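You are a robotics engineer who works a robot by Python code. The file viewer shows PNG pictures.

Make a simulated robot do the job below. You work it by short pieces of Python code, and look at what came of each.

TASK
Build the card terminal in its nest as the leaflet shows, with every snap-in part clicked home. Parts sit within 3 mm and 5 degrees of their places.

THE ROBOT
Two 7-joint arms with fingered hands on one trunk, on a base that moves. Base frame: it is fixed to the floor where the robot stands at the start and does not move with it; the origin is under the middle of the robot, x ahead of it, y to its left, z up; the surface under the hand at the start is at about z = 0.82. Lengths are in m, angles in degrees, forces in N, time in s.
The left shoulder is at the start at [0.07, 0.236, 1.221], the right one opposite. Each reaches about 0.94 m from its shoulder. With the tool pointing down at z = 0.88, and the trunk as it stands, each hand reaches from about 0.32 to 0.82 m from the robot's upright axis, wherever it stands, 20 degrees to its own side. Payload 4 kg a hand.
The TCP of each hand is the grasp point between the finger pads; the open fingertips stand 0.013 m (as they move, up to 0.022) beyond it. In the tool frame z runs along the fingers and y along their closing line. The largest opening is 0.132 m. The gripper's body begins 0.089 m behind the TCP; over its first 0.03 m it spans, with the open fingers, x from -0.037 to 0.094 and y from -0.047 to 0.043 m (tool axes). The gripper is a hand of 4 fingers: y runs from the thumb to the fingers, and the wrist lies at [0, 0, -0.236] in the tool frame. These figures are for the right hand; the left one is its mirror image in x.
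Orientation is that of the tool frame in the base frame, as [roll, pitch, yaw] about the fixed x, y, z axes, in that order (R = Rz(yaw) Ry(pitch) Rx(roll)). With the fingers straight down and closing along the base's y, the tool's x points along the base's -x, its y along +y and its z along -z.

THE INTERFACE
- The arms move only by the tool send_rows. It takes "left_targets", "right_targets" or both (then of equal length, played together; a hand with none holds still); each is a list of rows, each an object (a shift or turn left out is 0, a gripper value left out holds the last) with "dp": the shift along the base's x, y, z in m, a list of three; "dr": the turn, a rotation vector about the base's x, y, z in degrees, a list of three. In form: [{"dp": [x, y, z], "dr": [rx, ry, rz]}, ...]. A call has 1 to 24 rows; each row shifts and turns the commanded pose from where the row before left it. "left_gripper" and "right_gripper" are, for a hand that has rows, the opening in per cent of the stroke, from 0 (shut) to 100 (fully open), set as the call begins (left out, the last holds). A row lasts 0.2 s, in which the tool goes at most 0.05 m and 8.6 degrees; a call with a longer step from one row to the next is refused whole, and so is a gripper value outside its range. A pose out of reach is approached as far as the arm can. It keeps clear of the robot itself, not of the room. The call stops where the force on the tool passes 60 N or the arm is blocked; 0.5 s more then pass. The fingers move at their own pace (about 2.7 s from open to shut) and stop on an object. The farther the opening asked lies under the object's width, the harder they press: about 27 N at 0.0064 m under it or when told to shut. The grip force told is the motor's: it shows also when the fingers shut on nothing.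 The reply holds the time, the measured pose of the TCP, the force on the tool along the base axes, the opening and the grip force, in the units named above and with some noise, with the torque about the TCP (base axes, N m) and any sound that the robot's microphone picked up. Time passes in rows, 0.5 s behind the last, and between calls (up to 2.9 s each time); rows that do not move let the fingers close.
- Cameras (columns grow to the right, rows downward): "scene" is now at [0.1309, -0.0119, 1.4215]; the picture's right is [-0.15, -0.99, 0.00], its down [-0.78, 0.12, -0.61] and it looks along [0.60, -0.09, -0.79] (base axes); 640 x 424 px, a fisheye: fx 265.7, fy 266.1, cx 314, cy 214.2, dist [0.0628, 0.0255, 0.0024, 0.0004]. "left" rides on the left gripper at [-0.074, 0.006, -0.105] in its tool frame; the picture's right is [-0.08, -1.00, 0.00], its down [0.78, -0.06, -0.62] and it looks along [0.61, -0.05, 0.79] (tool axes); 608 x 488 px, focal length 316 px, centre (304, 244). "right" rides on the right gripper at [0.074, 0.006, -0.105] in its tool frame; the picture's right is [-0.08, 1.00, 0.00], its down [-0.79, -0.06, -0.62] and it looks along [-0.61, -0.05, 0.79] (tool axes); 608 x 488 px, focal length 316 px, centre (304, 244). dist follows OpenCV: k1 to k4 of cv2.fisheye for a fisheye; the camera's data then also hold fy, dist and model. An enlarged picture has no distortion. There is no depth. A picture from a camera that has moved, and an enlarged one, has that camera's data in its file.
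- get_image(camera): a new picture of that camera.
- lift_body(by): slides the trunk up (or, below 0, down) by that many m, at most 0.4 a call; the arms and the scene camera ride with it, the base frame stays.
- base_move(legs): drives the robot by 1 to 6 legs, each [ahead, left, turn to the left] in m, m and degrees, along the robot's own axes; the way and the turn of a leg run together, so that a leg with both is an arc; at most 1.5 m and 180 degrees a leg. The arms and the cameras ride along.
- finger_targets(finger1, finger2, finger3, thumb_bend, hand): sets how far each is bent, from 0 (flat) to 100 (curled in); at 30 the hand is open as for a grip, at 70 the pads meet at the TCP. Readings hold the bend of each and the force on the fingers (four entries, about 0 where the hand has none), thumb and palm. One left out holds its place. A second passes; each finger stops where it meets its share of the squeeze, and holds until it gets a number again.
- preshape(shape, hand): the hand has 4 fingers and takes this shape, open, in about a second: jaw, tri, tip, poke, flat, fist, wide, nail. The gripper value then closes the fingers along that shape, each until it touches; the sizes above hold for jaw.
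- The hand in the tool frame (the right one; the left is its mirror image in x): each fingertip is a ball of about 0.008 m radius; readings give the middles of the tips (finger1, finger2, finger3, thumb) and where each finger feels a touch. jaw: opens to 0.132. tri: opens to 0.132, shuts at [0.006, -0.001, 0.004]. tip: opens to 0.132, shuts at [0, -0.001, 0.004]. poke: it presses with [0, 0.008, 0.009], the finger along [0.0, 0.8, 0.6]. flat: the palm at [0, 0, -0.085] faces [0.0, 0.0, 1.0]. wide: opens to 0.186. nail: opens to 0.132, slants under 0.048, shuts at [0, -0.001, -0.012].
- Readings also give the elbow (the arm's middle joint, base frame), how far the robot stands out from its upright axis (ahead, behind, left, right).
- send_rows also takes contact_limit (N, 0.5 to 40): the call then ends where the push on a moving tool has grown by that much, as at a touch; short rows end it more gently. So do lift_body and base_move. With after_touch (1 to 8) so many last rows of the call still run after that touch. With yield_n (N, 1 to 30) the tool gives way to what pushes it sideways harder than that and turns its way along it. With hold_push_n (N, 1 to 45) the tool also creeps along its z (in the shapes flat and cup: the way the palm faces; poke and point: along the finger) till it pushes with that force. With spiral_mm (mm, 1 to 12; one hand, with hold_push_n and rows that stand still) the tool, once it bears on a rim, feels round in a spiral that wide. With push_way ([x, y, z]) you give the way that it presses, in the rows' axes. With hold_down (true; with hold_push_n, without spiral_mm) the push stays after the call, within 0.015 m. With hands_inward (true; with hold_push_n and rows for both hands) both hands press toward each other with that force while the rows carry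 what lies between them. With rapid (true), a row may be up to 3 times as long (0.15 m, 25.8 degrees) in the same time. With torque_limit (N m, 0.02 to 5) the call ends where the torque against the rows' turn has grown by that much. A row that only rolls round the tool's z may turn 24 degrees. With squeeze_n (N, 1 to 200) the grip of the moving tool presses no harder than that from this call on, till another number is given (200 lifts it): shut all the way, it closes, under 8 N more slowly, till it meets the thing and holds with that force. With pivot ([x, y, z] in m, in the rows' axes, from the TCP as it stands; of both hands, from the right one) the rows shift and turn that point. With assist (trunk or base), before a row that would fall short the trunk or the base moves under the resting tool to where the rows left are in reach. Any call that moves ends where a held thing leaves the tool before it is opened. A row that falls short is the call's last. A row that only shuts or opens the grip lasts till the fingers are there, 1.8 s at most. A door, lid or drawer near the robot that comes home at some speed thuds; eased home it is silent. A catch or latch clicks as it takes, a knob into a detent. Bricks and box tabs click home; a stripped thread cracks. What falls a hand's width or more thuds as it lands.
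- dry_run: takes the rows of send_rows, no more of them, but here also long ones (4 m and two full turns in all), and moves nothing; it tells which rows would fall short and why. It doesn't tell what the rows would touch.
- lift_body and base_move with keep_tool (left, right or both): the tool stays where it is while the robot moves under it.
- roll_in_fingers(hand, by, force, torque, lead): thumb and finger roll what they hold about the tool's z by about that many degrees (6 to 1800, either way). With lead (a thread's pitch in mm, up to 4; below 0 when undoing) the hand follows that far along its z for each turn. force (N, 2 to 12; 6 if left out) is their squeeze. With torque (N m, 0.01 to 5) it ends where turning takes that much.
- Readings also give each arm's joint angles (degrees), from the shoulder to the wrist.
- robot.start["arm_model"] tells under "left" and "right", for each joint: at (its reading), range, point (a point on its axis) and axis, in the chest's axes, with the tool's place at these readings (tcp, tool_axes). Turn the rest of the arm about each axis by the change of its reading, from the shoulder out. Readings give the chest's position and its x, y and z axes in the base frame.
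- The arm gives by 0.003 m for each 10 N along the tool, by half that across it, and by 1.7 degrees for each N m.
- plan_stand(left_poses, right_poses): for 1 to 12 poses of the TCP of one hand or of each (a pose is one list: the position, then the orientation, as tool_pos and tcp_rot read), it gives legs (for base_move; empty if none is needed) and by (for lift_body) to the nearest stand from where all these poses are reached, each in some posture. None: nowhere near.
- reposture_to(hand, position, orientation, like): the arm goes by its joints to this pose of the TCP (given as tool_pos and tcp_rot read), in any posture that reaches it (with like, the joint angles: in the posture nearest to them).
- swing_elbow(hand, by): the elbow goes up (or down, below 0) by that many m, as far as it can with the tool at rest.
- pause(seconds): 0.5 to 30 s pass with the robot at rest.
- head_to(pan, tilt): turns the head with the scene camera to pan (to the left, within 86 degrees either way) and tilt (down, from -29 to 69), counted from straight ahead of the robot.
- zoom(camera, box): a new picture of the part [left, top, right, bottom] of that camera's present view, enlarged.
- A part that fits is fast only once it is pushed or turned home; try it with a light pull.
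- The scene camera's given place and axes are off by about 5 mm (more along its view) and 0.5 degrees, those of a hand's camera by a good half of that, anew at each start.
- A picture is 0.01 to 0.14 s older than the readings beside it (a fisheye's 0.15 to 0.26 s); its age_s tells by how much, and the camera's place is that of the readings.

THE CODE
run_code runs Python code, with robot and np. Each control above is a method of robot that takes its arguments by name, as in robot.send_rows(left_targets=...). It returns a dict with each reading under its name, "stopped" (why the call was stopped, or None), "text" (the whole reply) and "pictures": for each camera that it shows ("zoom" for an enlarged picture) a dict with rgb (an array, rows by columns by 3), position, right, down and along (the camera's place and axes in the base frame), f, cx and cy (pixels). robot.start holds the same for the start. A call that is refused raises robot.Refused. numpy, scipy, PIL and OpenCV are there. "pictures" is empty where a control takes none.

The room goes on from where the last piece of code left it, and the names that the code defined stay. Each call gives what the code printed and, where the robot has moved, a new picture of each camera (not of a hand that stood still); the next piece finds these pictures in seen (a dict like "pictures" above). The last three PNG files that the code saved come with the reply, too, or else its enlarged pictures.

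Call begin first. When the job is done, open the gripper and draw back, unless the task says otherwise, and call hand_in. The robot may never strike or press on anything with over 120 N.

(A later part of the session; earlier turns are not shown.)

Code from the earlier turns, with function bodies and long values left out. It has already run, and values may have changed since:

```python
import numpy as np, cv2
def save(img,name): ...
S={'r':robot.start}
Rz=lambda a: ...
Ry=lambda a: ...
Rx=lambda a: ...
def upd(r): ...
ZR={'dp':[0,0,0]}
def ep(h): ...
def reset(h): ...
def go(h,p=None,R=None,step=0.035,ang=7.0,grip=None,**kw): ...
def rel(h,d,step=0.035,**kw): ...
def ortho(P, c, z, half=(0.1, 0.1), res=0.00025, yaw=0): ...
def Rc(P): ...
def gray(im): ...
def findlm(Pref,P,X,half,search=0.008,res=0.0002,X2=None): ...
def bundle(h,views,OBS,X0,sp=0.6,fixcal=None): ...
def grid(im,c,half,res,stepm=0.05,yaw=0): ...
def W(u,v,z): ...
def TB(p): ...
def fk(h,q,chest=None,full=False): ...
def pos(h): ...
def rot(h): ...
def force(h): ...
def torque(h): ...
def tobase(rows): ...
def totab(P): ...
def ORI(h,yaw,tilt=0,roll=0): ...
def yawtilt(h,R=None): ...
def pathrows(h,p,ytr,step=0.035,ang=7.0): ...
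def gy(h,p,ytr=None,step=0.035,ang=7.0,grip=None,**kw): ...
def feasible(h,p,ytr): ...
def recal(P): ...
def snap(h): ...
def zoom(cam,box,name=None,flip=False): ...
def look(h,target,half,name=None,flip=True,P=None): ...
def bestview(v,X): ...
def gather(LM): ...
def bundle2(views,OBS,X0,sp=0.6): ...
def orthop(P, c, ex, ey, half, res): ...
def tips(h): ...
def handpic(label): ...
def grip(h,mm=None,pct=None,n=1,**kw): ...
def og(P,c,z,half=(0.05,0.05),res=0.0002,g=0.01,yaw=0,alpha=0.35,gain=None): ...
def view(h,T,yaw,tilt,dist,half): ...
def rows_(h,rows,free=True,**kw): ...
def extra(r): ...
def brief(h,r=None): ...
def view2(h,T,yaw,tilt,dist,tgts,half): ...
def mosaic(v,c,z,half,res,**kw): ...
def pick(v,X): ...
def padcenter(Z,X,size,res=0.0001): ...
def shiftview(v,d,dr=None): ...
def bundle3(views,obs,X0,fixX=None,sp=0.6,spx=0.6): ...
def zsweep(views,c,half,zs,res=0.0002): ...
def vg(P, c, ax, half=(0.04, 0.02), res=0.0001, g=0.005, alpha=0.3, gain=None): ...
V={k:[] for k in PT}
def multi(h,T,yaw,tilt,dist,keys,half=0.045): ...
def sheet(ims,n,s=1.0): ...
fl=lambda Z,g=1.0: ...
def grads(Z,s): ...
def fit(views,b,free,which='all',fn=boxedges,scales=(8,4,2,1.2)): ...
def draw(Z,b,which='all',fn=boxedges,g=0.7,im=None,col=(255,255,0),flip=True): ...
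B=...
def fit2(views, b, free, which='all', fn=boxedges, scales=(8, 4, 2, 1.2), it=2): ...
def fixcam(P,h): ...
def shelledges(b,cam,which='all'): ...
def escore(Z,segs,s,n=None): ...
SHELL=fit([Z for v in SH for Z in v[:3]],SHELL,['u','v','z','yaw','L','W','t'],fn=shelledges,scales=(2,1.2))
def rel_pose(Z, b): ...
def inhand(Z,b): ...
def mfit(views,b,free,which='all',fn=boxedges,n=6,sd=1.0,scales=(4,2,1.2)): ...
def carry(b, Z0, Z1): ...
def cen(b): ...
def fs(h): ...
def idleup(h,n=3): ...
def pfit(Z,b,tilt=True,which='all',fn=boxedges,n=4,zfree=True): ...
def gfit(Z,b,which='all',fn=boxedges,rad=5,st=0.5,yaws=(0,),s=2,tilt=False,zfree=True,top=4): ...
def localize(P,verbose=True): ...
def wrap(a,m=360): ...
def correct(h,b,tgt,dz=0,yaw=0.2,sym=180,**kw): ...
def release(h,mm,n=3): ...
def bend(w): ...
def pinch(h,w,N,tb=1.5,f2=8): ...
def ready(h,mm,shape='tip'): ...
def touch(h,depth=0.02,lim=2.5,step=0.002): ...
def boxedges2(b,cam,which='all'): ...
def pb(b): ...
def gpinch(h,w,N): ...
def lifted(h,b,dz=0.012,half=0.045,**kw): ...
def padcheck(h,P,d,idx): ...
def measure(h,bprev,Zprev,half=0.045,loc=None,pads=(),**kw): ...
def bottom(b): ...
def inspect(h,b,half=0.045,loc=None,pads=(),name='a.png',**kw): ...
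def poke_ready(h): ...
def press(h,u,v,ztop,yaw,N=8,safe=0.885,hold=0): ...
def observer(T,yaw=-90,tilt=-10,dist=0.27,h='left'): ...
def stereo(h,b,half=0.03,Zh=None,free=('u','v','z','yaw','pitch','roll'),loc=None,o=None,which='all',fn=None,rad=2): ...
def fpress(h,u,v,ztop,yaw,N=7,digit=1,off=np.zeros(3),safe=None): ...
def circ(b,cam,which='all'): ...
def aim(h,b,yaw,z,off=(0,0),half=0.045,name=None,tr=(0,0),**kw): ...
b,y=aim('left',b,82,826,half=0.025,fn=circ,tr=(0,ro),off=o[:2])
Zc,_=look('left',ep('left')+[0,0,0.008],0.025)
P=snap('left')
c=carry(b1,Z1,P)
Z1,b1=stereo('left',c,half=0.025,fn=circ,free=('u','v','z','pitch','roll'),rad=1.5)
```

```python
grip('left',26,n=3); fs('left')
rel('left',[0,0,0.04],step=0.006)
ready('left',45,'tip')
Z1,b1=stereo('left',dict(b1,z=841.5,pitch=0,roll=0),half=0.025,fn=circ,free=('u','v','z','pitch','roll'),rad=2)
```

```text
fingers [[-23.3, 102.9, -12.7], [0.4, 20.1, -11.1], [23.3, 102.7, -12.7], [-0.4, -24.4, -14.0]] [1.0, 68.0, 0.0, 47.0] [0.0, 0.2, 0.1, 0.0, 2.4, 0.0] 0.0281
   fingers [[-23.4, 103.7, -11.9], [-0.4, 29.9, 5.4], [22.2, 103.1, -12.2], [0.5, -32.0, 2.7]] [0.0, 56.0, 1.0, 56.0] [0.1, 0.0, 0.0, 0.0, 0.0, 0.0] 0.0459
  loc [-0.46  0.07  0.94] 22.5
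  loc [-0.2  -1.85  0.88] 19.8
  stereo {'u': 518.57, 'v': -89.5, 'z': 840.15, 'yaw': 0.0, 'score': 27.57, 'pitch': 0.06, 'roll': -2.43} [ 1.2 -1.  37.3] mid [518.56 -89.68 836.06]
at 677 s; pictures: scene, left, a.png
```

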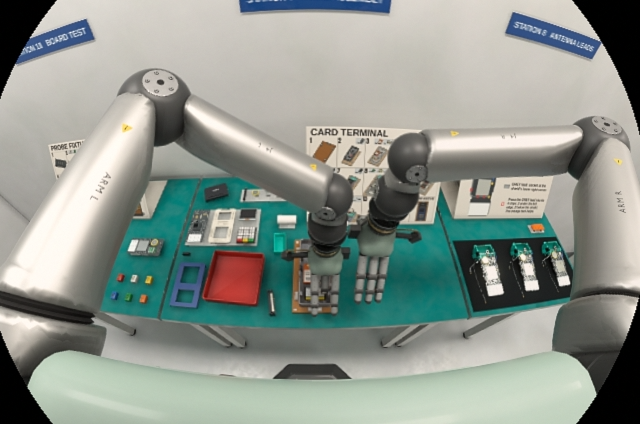

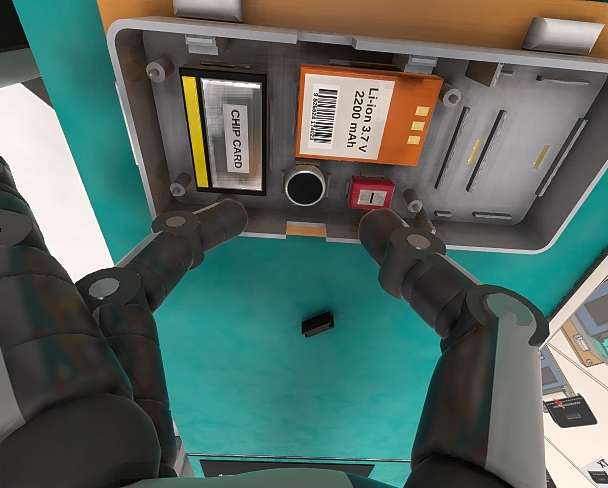

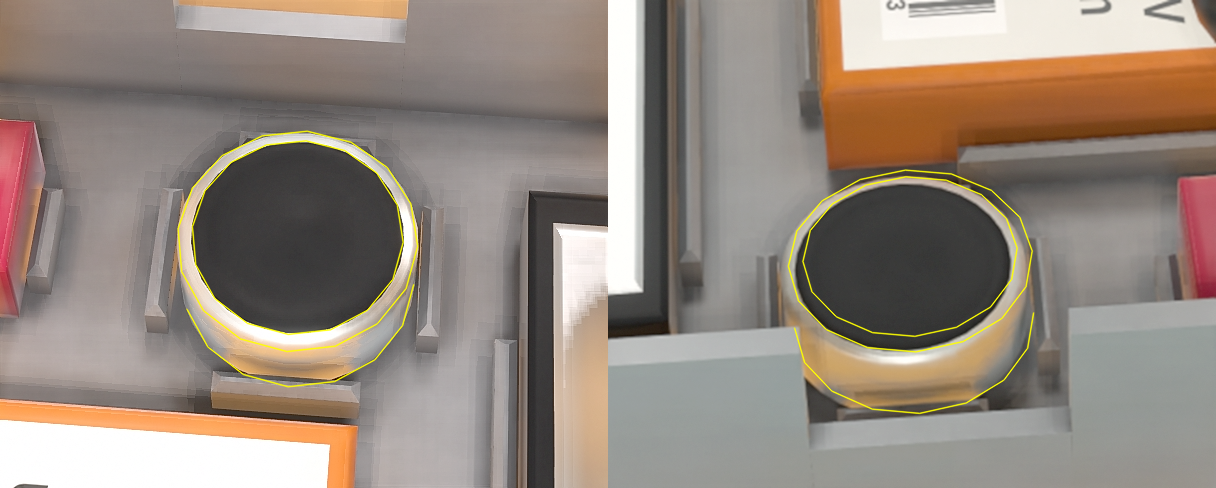

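```python
gy('right',[0.52,-0.30,0.98],[90,0])
grip('left',70,n=3); fs('left')
print(fpress('left',518.5,-88.8,840.5,-90))
gy('left',[0.56,-0.05,0.93],-90)
gy('left',[0.60,0.17,0.99],-90); upd(robot.preshape(shape='wide',hand='left'))
Zt,P=look('left',[0.645,0.037,0.83],0.05)
Zt2,P=look('right',[0.645,0.037,0.83],0.05)
save(np.hstack([og(Zt,[0.645,0.037],0.836,(0.04,0.025),0.00012,g=0.005),og(V['tray'][1],[0.645,0.037],0.836,(0.04,0.025),0.00012,g=0.005)]),'a.png')
```

```text
fingers [[-23.4, 103.7, -11.9], [-0.2, 41.9, 5.7], [22.2, 103.1, -12.2], [-0.4, -44.2, 3.0]] [0.0, 49.0, 1.0, 49.0] [0.1, 0.0, 0.0, 0.1, 0.0, 0.0] 0.0681
   >> heard: snap | stopped in row 10 (left hand): TOUCH
left t 684.6 p [564.6 -88.5 854.3] ep [562.6 -88.7 854.3] yt [-90.   -0.3  -0.2] F [ 0.7 -0.1  1.6] T [-0.    0.13  0.01] w 0.0697 gf 0.1 STOP
    [0.0, 2.2, 0.0, 0.0, 0.0, 0.0] ['left_touch: [-, [-0.0022, 0.0442, 0.0141], -, -]']
True
at 690 s; pictures: scene, right, left, a.png
```

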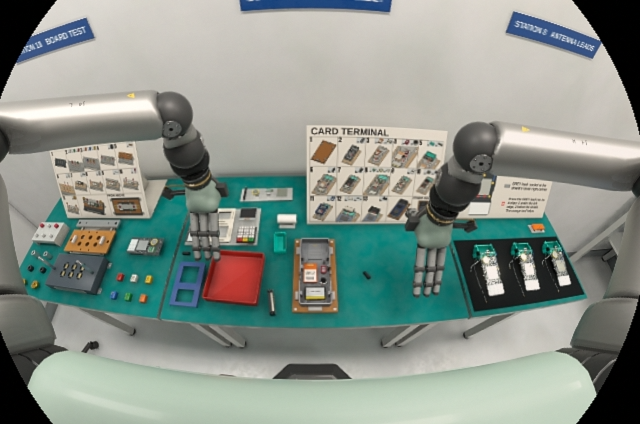

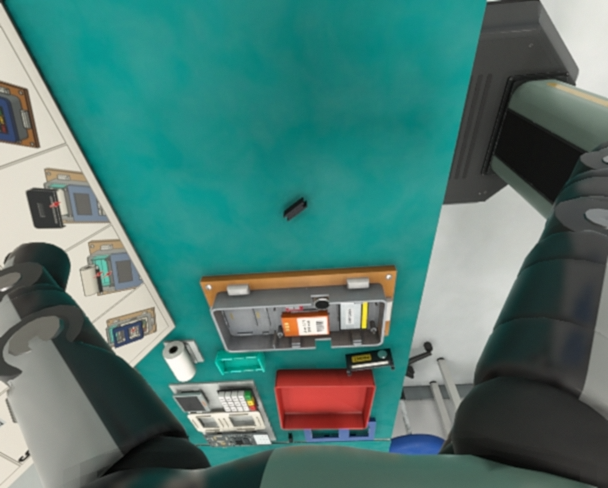

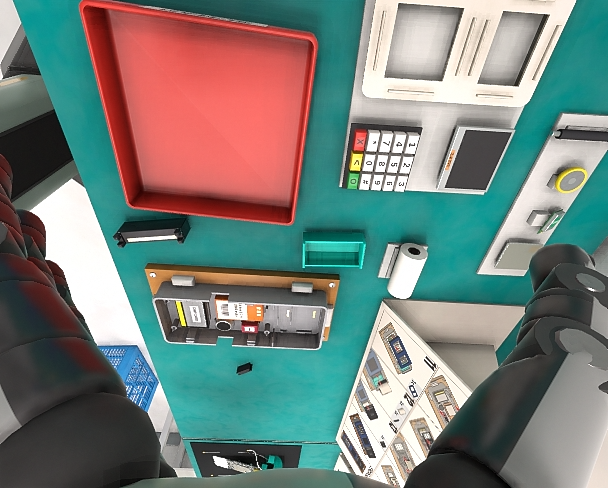

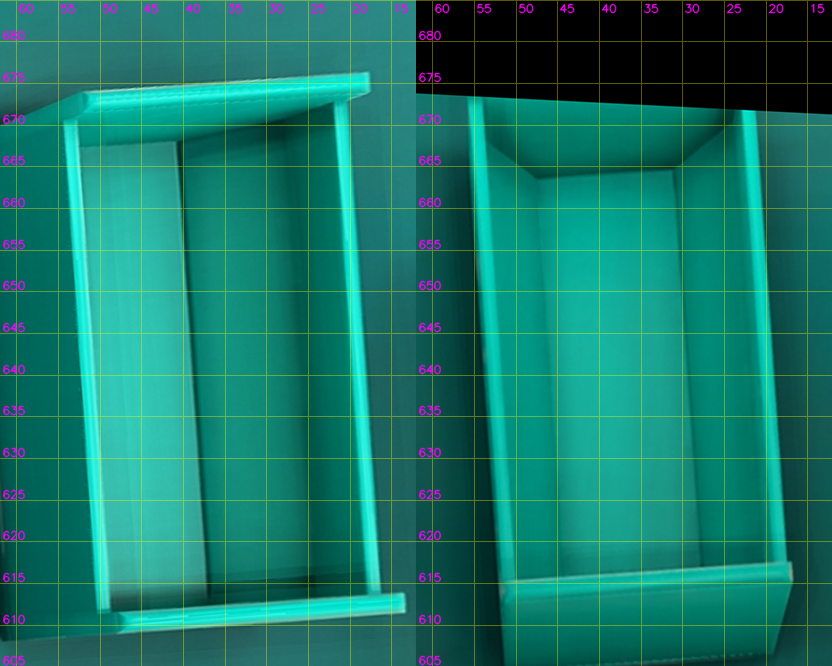

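```python
im1=og(P if P['cam']=='left' else snap('left'),[0.63,0.07],0.845,(0.05,0.05),0.0002)
def trayedges(b,cam,which='all'):
    R=Rz(b['yaw'])@Ry(b.get('pitch',0))@Rx(b.get('roll',0)); c=np.array([b['u'],b['v'],b['z']]); out=[]; e=b['e']
    for s in (-1,1):
        for o in (0,1.6):
            for a0,a1 in ((-28,-12),(12,28)): out.append(([a0,s*(b['W']/2-o),0],[a1,s*(b['W']/2-o),0]))
        for o in (0,2): out.append(([s*(b['L']/2-o),-16,e],[s*(b['L']/2-o),16,e]))
    return [((c+R@np.array(p))/1000,(c+R@np.array(q))/1000) for p,q in out]
b=dict(u=642.7,v=36.5,z=837,yaw=3.8,L=64,W=34,H=17,e=3.3)
b,vs=fit2([Zt,V['tray'][0],V['tray'][2]],b,['u','v','z','yaw','L','W','e'],fn=trayedges,scales=(3,2,2,1.2)); print(b); B['tray']=b
gy('left',[0.58,0.33,1.0],-60)
upd(robot.preshape(shape='jaw',hand='right')); grip('right',12,n=12); fs('right')
Rt_=Rz(b['yaw']); o=Rt_@np.array([2,16.2,0])
gy('right',[0.58,-0.1,0.96],20); r=gy('right',[(b['u']+o[0])/1000,(b['v']+o[1])/1000,0.92],b['yaw']); r=gy('right',[(b['u']+o[0])/1000,(b['v']+o[1])/1000,0.872],b['yaw'],step=0.012); print(r['right_joint angles'])
b,y=aim('right',b,b['yaw'],858,off=o[:2],fn=trayedges,name='b.png',half=0.05)
save(im1,'a.png')
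```

```text
{'u': np.float64(642.0819175875424), 'v': np.float64(36.45827297396217), 'z': np.float64(835.9264205700518), 'yaw': np.float64(3.902704629274961), 'L': np.float64(63.33996567596893), 'W': np.float64(34.147318373687284), 'H': 17, 'e': np.float64(5.194232844735858), 'score': np.float64(24.765083325067565)}
   fingers [[23.4, 13.4, 5.1], [-0.3, 13.7, 4.3], [-23.0, 12.3, 5.2], [0.2, -15.2, 2.9]] [66.0, 67.0, 67.0, 66.0] [0.0, 0.1, 0.0, 0.0, 0.0, 0.0] 0.0121
[88.9, -14.5, -117.6, 57.8, -65.2, 12.7, 71.7]
  seen {'u': 642.04, 'v': 36.28, 'z': 835.93, 'yaw': 4.2, 'e': 5.19, 'score': 17.99} [ -0.5 -17.1 -35.1]
at 707 s; pictures: scene, right, left, b.png, a.png
```

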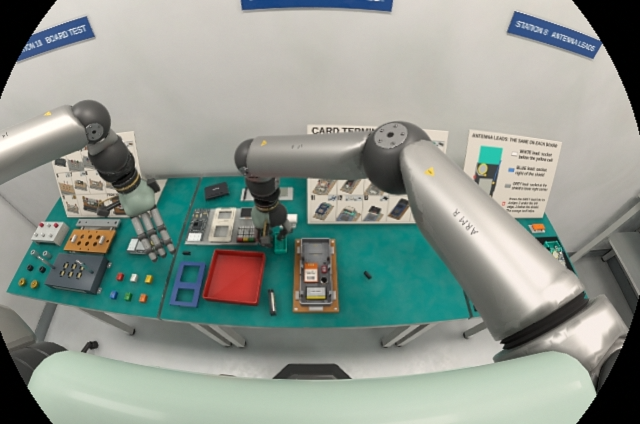

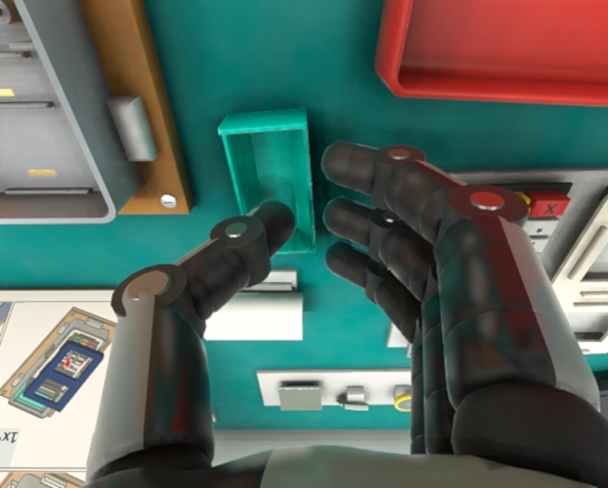

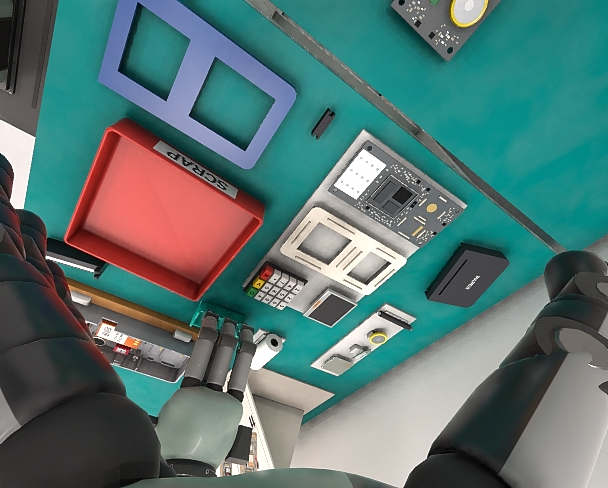

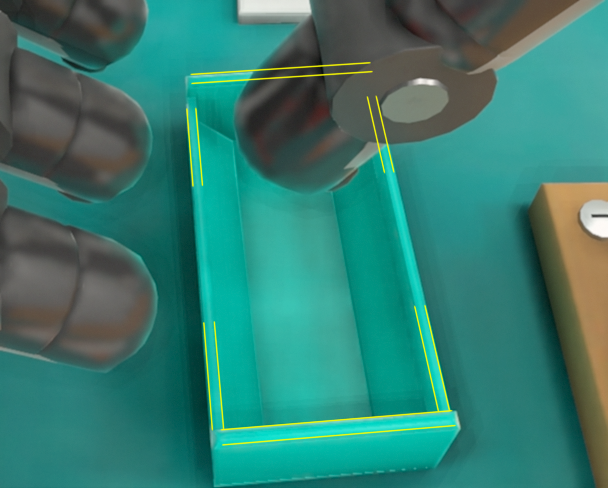

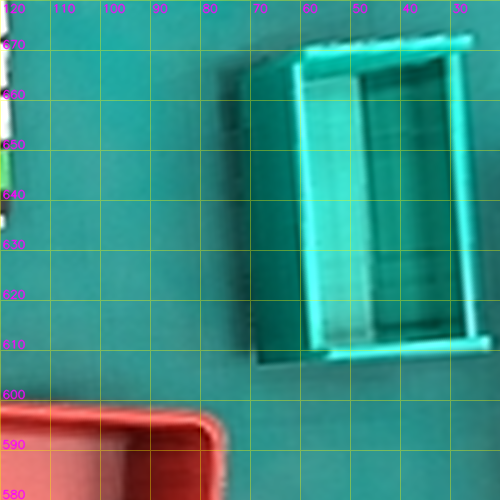

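```python
b=dict(b,z=836.5,e=3.8,L=64,H=16.5)
b,y=aim('right',b,y,846,off=o[:2],fn=trayedges,half=0.05)
r=gy('right',ep('right')*[1,1,0]+[0,0,0.838],y,step=0.002,contact_limit=2); brief('right')
grip('right',0,n=5,squeeze_n=8); fs('right'); brief('right')
Z1,b1=lifted('right',b,half=0.05,fn=trayedges)
```

```text
seen {'u': 641.44, 'v': 36.99, 'z': 836.5, 'yaw': 4.26, 'e': 3.8, 'score': 18.07} [ -1.9 -15.7 -21.1]
right t 709.2 p [641.9  52.5 836. ] ep [642.3  53.  837.6] yt [4.6 0.1 0.3] F [ 0.3  0.2 -0.1] T [0.04 0.07 0.  ] w 0.0121 gf 0.0 
   fingers [[22.9, 6.0, 5.7], [0.2, 6.2, 5.6], [-23.2, 5.6, 4.8], [-0.3, -9.6, 2.3]] [71.0, 71.0, 71.0, 69.0] [2.3, 1.4, 2.2, 0.0, 5.9, 0.0] 0.0
right t 710.8 p [642.   52.3 836. ] ep [642.3  53.  837.6] yt [4.5 0.1 0.3] F [ 0.4  0.3 -0.3] T [ 0.03 -0.01 -0.04] w 0.0 gf 8.2 
  table {'u': 643.26, 'v': 35.54, 'z': 836.5, 'yaw': 6.23, 'e': 3.8, 'score': 17.23} [ -0.1 -17.3   0.8]
   fingers [[22.9, 6.0, 5.7], [0.2, 6.2, 5.6], [-23.2, 5.6, 4.8], [-0.3, -9.6, 2.3]] [71.0, 71.0, 71.0, 69.0] [2.3, 1.5, 2.2, 0.1, 5.9, 0.0] 0.0
  air   {'u': 643.61, 'v': 35.45, 'z': 848.58, 'yaw': 5.64, 'e': 3.8, 'score': 19.44, 'pitch': 0.11, 'roll': -2.84} [  0.3 -17.1   0.1]
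at 712 s; pictures: scene, right, a.png
```

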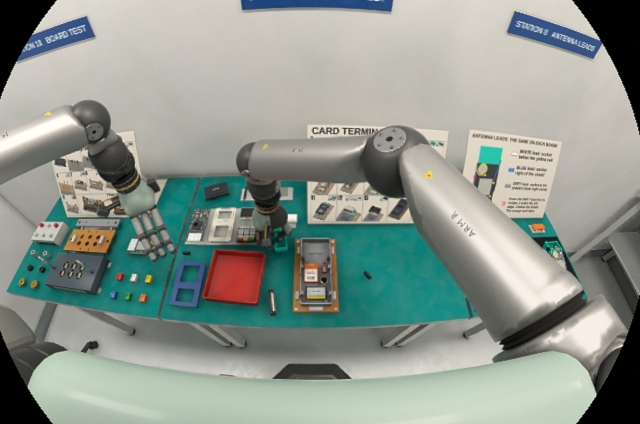

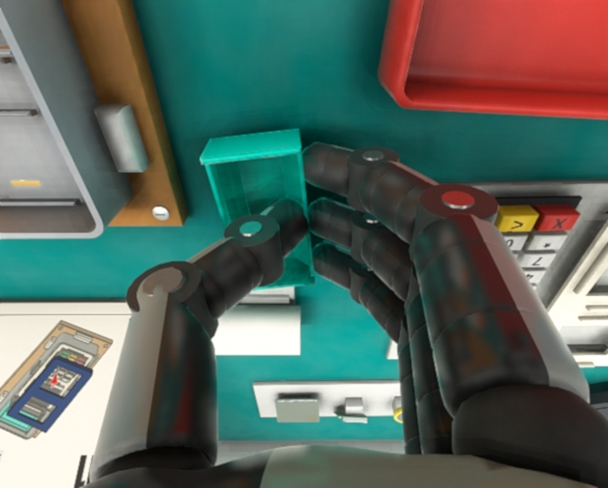

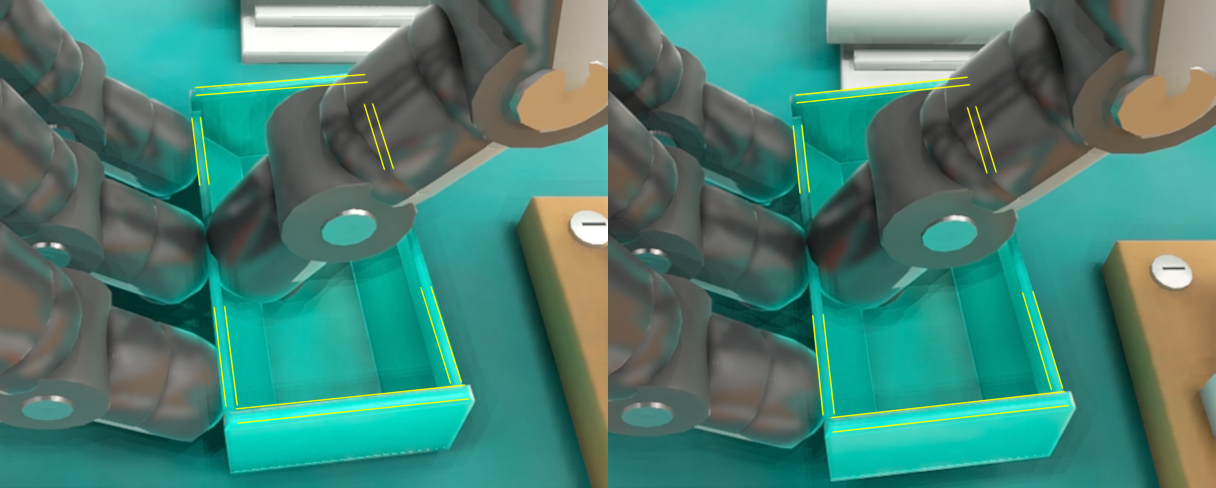

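```python
_tr=trayedges
def trayedges(b,cam,which='all'):
    out=_tr(b,cam,which); R=Rz(b['yaw'])@Ry(b.get('pitch',0))@Rx(b.get('roll',0)); c=np.array([b['u'],b['v'],b['z']])
    s=np.sign((R.T@(cam*1000-c))[0]); x=s*b['L']/2; w=b['W']/2
    for p,q in [([x,-w,2],[x,-w,-14]),([x,w,2],[x,w,-14]),([x,-15,-b['H']],[x,15,-b['H']])]: out.append(((c+R@np.array(p))/1000,(c+R@np.array(q))/1000))
    return out
b1=gfit(Z1,b1,fn=trayedges,tilt=True,rad=1.5); print(pb(b1),inhand(Z1,b1))
rel('right',[0,0,0.04],step=0.01)
gy('right',[0.604,-0.0664,0.89],89.5,step=0.015,ang=6); gy('right',[0.604,-0.0664,0.877],89.5,step=0.007); brief('right')
observer([0.60,-0.06,0.86],yaw=-90,tilt=-15,dist=0.29)
P=snap('right'); c=carry(b1,Z1,P); print(pb(c))
Z1,b1=stereo('right',c,half=0.05,fn=trayedges,rad=1.5)
```

```text
{'u': 643.52, 'v': 35.44, 'z': 848.72, 'yaw': 5.62, 'e': 3.8, 'score': 22.44, 'pitch': 0.21, 'roll': -2.87} [  0.4321 -17.1016   0.0012]
right t 717.9 p [604.  -67.1 878.7] ep [604.  -66.6 877.5] yt [89.4  0.  -0.3] F [ 0.5 -0.  -0.5] T [-0.01 -0.01  0.03] w 0.0004 gf 7.6 
observer [0.591 0.072 0.953] True
{'u': 620.58, 'v': -67.59, 'z': 878.1, 'yaw': 90.39, 'e': 3.8, 'score': 22.44, 'pitch': 0.1, 'roll': -3.37}
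  loc [-1.7   0.31 -0.03] 11.4
  loc [-0.49  0.12 -0.24] 22.8
  stereo {'u': 619.66, 'v': -67.27, 'z': 879.06, 'yaw': 89.7, 'e': 3.8, 'score': 20.19, 'pitch': -2.11, 'roll': -2.72} [  0.4 -17.9  -1. ] mid [620.05 -66.97 870.82]
at 720 s; pictures: scene, right, left, a.png
```

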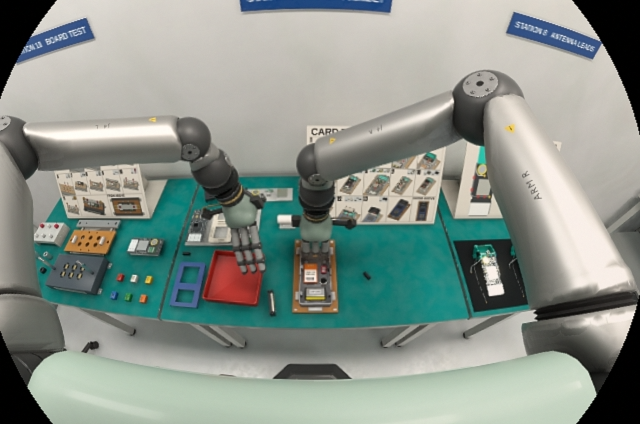

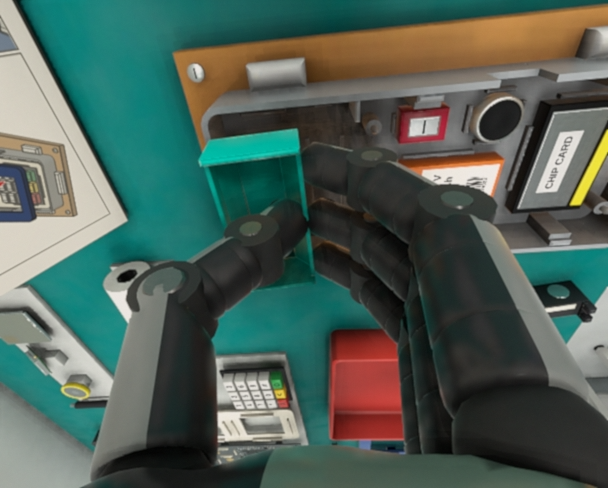

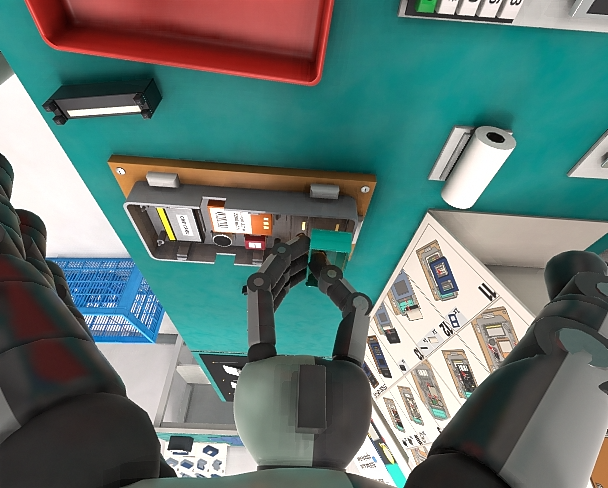

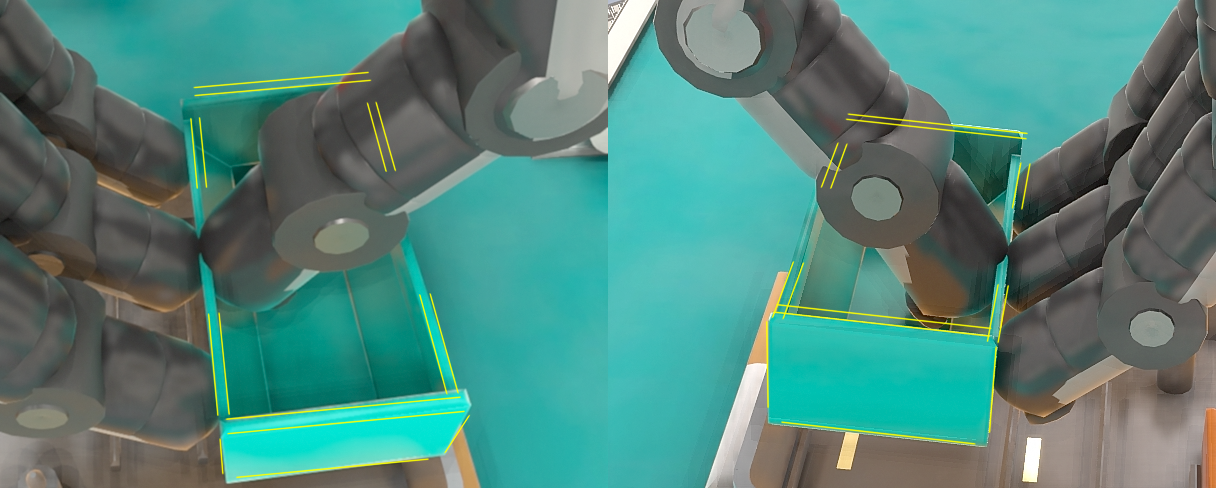

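```python
EXTRA=[]
def addrect(u,v,z,L,Wd,k=0.8):
    for s in (-1,1):
        EXTRA.append(([u-k*L/2,v+s*Wd/2,z],[u+k*L/2,v+s*Wd/2,z])); EXTRA.append(([u+s*L/2,v-k*Wd/2,z],[u+s*L/2,v+k*Wd/2,z]))
def rel2shell(p): return Rz(-SHELL['yaw'])@(np.array(p)-[SHELL['u'],SHELL['v'],SHELL['z']])
def addpart(u,v,z,L,Wd):
    p=rel2shell([u,v,z]); addrect(p[0],p[1],p[2],L,Wd)
_se=shelledges
def shelledges(b,cam,which='all'):
    R=Rz(b['yaw']); c=np.array([b['u'],b['v'],b['z']])
    return _se(b,cam,which)+[((c+R@np.array(p))/1000,(c+R@np.array(q))/1000) for p,q in EXTRA]
P=snap('left'); d,s=localize(P); shiftview([P],d)
for b_,hf in ((dict(B['rdr'],u=482.3,v=-67,z=841.3,yaw=0.2),0.04),(dict(B['bat'],u=540.3,v=-53.4,z=843,yaw=0.2),0.04)):
    Z,_=look('left',cen(b_),hf,P=P); shiftview([Z],d); print(pb(gfit(Z,b_,rad=1,zfree=False)))
addpart(540.3,-53.4,843,56.1,36); addpart(485.3,-67,841.5,24.2,48.3); addpart(468.7,-67,841.4,5.1,48.3)
gy('right',ep('right')+[0.0017,0.0007,-0.010],[90.0,0,2.6],step=0.005)
P=snap('right'); c=carry(b1,Z1,P); Z1,b1=stereo('right',c,half=0.05,fn=trayedges,rad=1.5)
```

```text
loc [-0.48  0.11 -0.24] 23.5
{'u': 482.09, 'v': -68.57, 'z': 841.3, 'yaw': 0.39, 'score': 28.92}
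{'u': 540.36, 'v': -54.86, 'z': 843.0, 'yaw': -0.03, 'score': 15.31}
  loc [-0.94  0.04  0.15] 15.0
  loc [0.11 0.94 0.32] 26.0
  stereo {'u': 622.42, 'v': -66.77, 'z': 867.88, 'yaw': 91.32, 'e': 3.8, 'score': 20.83, 'pitch': -2.03, 'roll': 0.34} [  0.7 -17.4  -1.2] mid [622.36 -66.48 859.64]
at 721 s; pictures: scene, right, a.png
```

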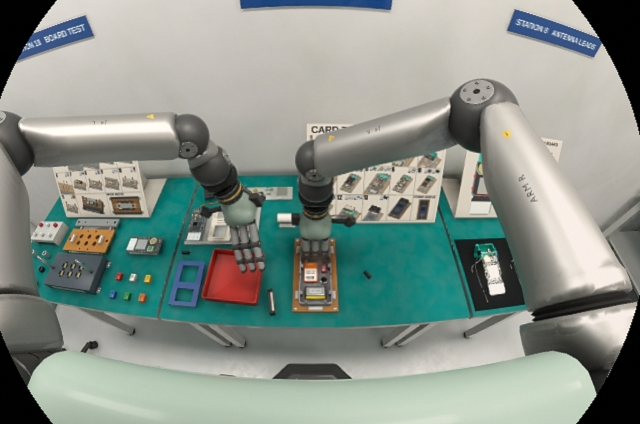

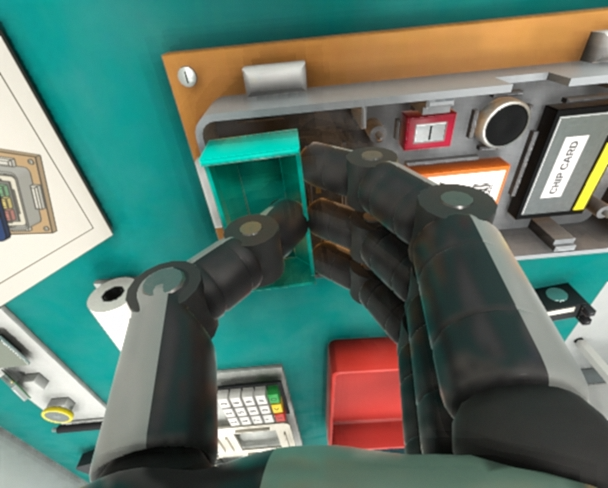

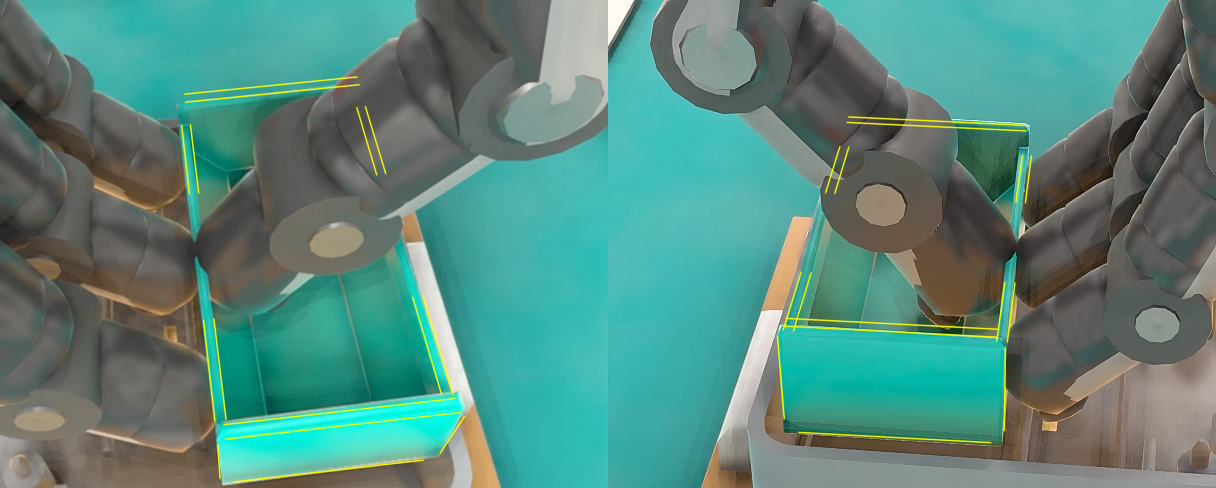

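```python
gy('right',ep('right')+[-0.0011,0.0001,-0.012],[89.1,0,2.6],step=0.004,contact_limit=3); brief('right')
P=snap('right'); c=carry(b1,Z1,P); Z1,b1=stereo('right',c,half=0.05,fn=trayedges,rad=1)
```

```text
right t 722.6 p [603.8 -65.3 855.4] ep [604.5 -65.8 855.5] yt [89.  -0.4  2.2] F [-0.2  0.5  0.1] T [-0.04 -0.03  0.  ] w 0.0004 gf 7.9 
  loc [-0.21  0.05  0.01] 12.7
  loc [-0.15  0.35 -0.14] 26.6
  stereo {'u': 620.87, 'v': -65.8, 'z': 856.46, 'yaw': 90.88, 'e': 3.8, 'score': 21.84, 'pitch': -2.2, 'roll': -0.35} [  0.2 -17.1  -1.8] mid [620.92 -65.48 848.22]
at 723 s; pictures: scene, right, a.png
```

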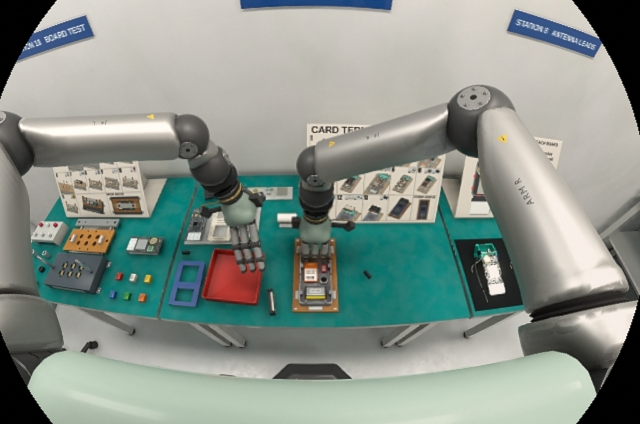

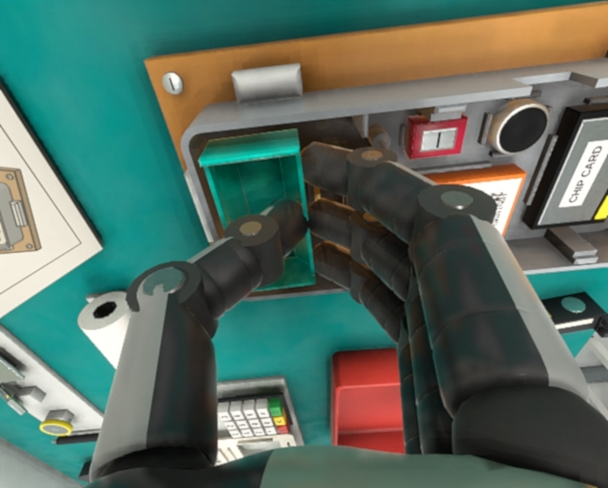

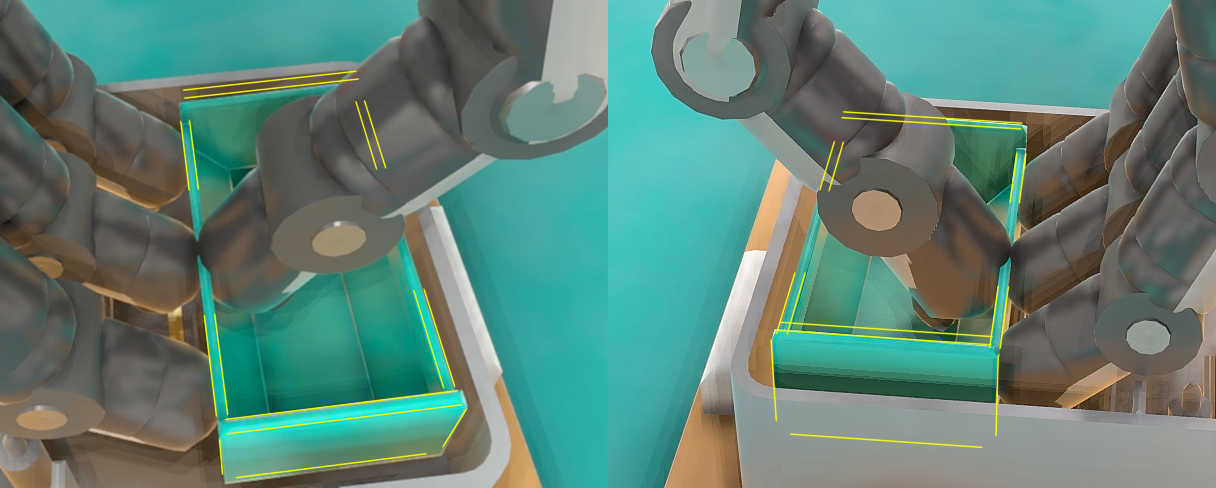

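```python
r=rel('right',[0.0003,-0.0005,-0.002])
r=touch('right',0.010,5,step=0.001); fs('right')
P=snap('right'); c=carry(b1,Z1,P); c['pitch']=0; c['z']-=1; Z1,b1=stereo('right',c,half=0.05,fn=trayedges,rad=1)
```

```text
>> heard: snap | stopped in row 7 (right hand): TOUCH
right t 725.2 p [605.6 -65.3 851.1] ep [604.6 -66.4 851.1] yt [89.  -0.4  2.2] F [ 0.5 -0.1  0.5] T [ 0.03  0.01 -0.01] w 0.0005 gf 8.0 STOP
   fingers [[23.1, 5.4, 5.6], [0.1, 5.9, 4.0], [-23.1, 5.8, 5.8], [-0.3, -9.6, 2.3]] [71.0, 71.0, 71.0, 69.0] [3.0, 2.2, 3.0, 0.0, 6.9, 0.1] 0.0005
  loc [-0.83  0.12 -0.39] 11.2
  loc [-0.11  0.22 -0.18] 26.6
  stereo {'u': 621.56, 'v': -66.66, 'z': 850.0, 'yaw': 90.45, 'e': 3.8, 'score': 21.89, 'pitch': -0.08, 'roll': 0.67} [  0.6 -17.3  -0.4] mid [621.46 -66.65 841.75]
at 725 s; pictures: scene, right, a.png
```

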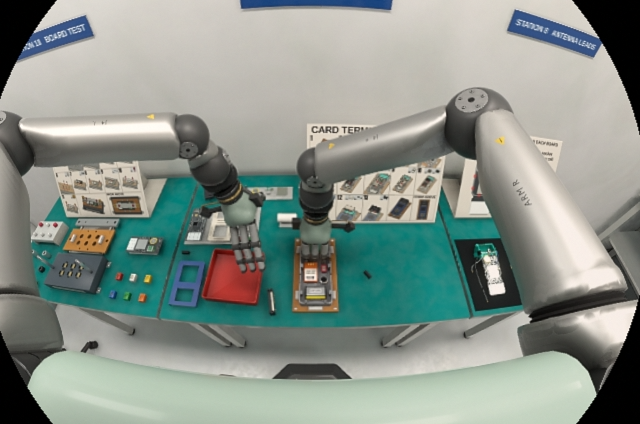

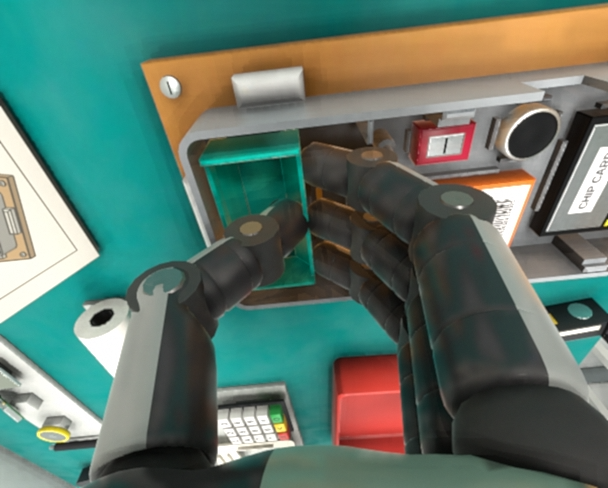

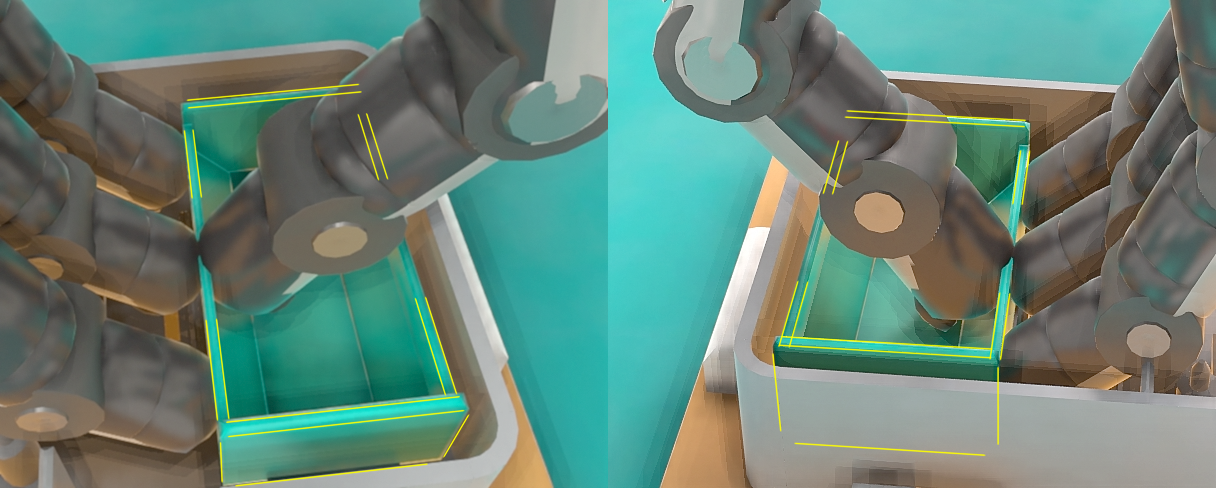

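```python
grip('right',7,n=3); rel('right',[0,0,0.045],step=0.006)
gy('left',[0.52,0.22,0.96],[-90,0])
upd(robot.preshape(shape='tip',hand='right')); ready('right',78)
gy('right',[0.458,0.0,0.92],99.5)
Za,Pa=look('right',[0.458,0.048,0.833],0.045); Zb,Pb=look('left',[0.458,0.048,0.833],0.045)
b=dict(u=457.9,v=48.3,z=838,yaw=9.56,L=66,W=14,H=18,rects=[(0,-2.6,52,4,0.1)])
b,vs=fit2([Za,Zb],b,['u','v','z','yaw','H'],scales=(4,3,2,1.2)); print(b); B['prn']=b
save(np.hstack([draw(Z,b) for Z in vs]),'a.png')
ax=(np.cos(np.radians(b['yaw'])),np.sin(np.radians(b['yaw']))); n=np.array([ax[1],-ax[0],0])
save(np.vstack([vg(vs[0],cen(b)+n*0.007+[0,0,-0.003],ax,(0.04,0.016),gain=0.6),og(vs[0],cen(b),b['z']/1000,(0.01,0.04),0.0001,g=0.005,yaw=b['yaw']+90,gain=0.6)]),'b.png')
```

```text
fingers [[22.8, 101.9, -12.4], [-0.1, 46.7, 5.0], [-23.1, 102.7, -11.8], [-0.7, -48.5, 3.6]] [1.0, 47.0, 1.0, 46.0] [0.0, 0.0, 0.1, 0.0, 0.0, 0.1] 0.0784
{'u': np.float64(457.5859431733955), 'v': np.float64(47.040761096911304), 'z': np.float64(840.3504501851207), 'yaw': np.float64(9.477463977494244), 'L': 66, 'W': 14, 'H': np.float64(18.942198679742937), 'rects': [(0, -2.6, 52, 4, 0.1)], 'score': np.float64(20.386721556617704)}
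at 736 s; pictures: scene, right, left, a.png, b.png
```

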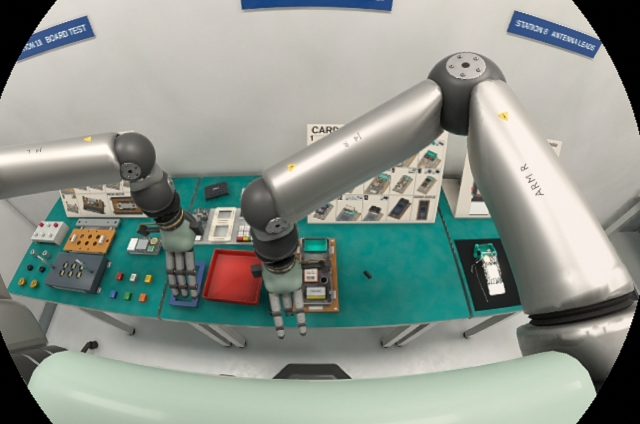

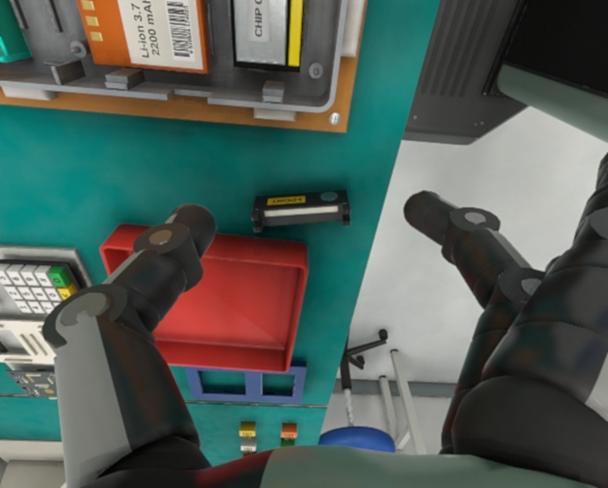

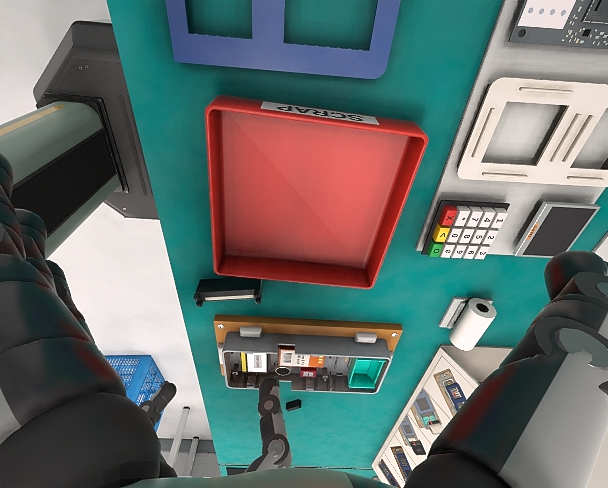

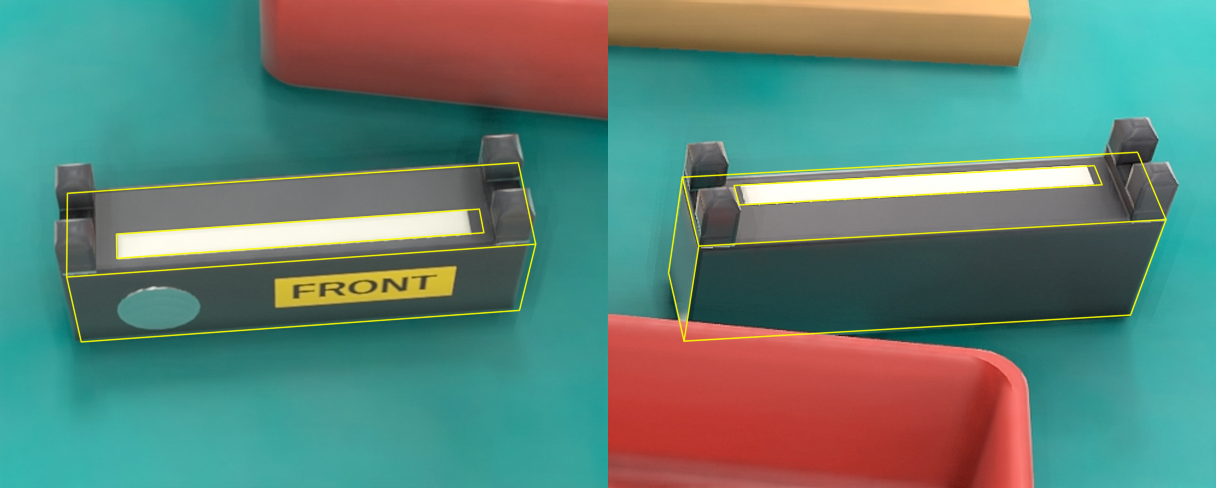

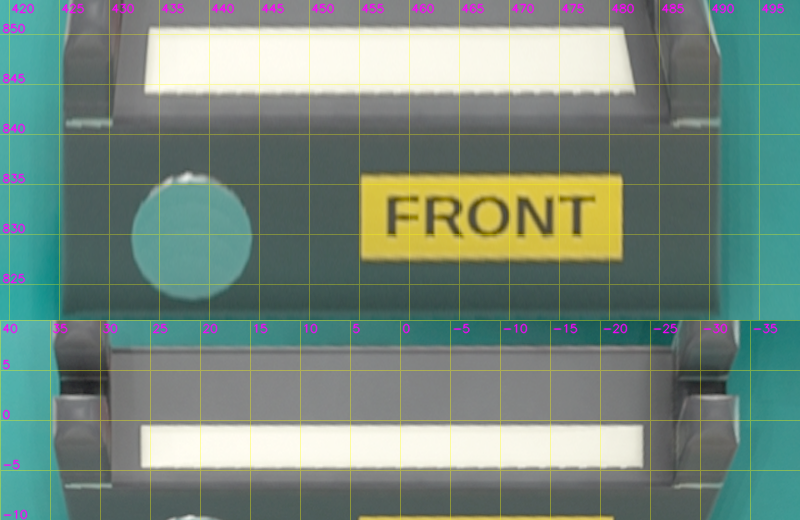

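```python
B['prn'].update(H=20,z=840.2,rects=[(0,-2.6,50,4.1,0.1)]); b=dict(B['prn'])
gy('left',[0.55,0.33,1.0],[-60,0])
gy('right',[0.4576,0.047,0.875],99.5,step=0.015)
b,y=aim('right',b,99.5,858); b,y=aim('right',b,y,840)
gpinch('right',66,6); brief('right')
Z1,b1=lifted('right',b)
rel('right',[0,0,0.04],step=0.01)
gy('right',[0.60,-0.235,0.892],0,step=0.015,ang=6); gy('right',[0.60,-0.235,0.846],0,step=0.01)
touch('right',0.012,2); grip('right',78,n=3); rel('right',[0,0,0.04],step=0.01)
upd(robot.preshape(shape='jaw',hand='right')); grip('right',28,n=10)
gy('right',[0.60,-0.235,0.88],90)
Z,P=look('right',[0.6,-0.235,0.835],0.05); b=gfit(Z,dict(b,u=600,v=-235,yaw=-90),rad=4,zfree=False,yaws=(-1.5,0,1.5)); print(pb(b)); save(draw(Z,b),'b.png')
```

```text
seen {'u': 457.76, 'v': 46.61, 'z': 840.2, 'yaw': 9.37, 'score': 18.04} [  0.2  -1.1 -34.3]
  seen {'u': 456.9, 'v': 46.55, 'z': 840.2, 'yaw': 9.65, 'score': 18.62} [ -0.4  -0.5 -17.5]
   fingers [[22.9, 85.1, 1.8], [0.4, 37.1, 4.1], [-22.7, 85.3, 1.1], [0.7, -41.7, 4.4]] [19.0, 52.0, 19.0, 51.0] [0.1, 5.8, 0.0, 0.0, 5.8, 0.0] 0.0611
right t 743.9 p [456.8  45.7 840.1] ep [457.3  45.9 840.2] yt [99.6 -0.3  0. ] F [-0.2  1.   1.3] T [-0.03 -0.02  0.01] w 0.0611 gf 5.3 
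  table {'u': 457.89, 'v': 47.09, 'z': 840.2, 'yaw': 9.94, 'score': 20.02} [-1.2 -1.1 -0.1]
   fingers [[22.1, 79.9, 2.4], [0.3, 38.2, 4.9], [-22.7, 78.7, 2.3], [0.7, -41.7, 4.4]] [24.0, 52.0, 25.0, 51.0] [0.0, 5.7, 0.0, 0.1, 5.7, 0.0] 0.0611
  air   {'u': 458.08, 'v': 47.34, 'z': 852.11, 'yaw': 10.12, 'score': 21.92, 'pitch': 0.26, 'roll': 2.1} [-1.2 -1.1 -0.1]
   >> stopped in row 6 (right hand): TOUCH
right t 754.3 p [ 599.  -233.8  840. ] ep [ 599.5 -234.4  840. ] yt [-0.2  0.   0.2] F [-0.   0.6  0.3] T [0.04 0.04 0.03] w 0.0611 gf 5.7 STOP
{'u': 599.69, 'v': -234.79, 'z': 840.2, 'yaw': -89.37, 'score': 23.38}
at 766 s; pictures: scene, right, left, a.png, b.png
```

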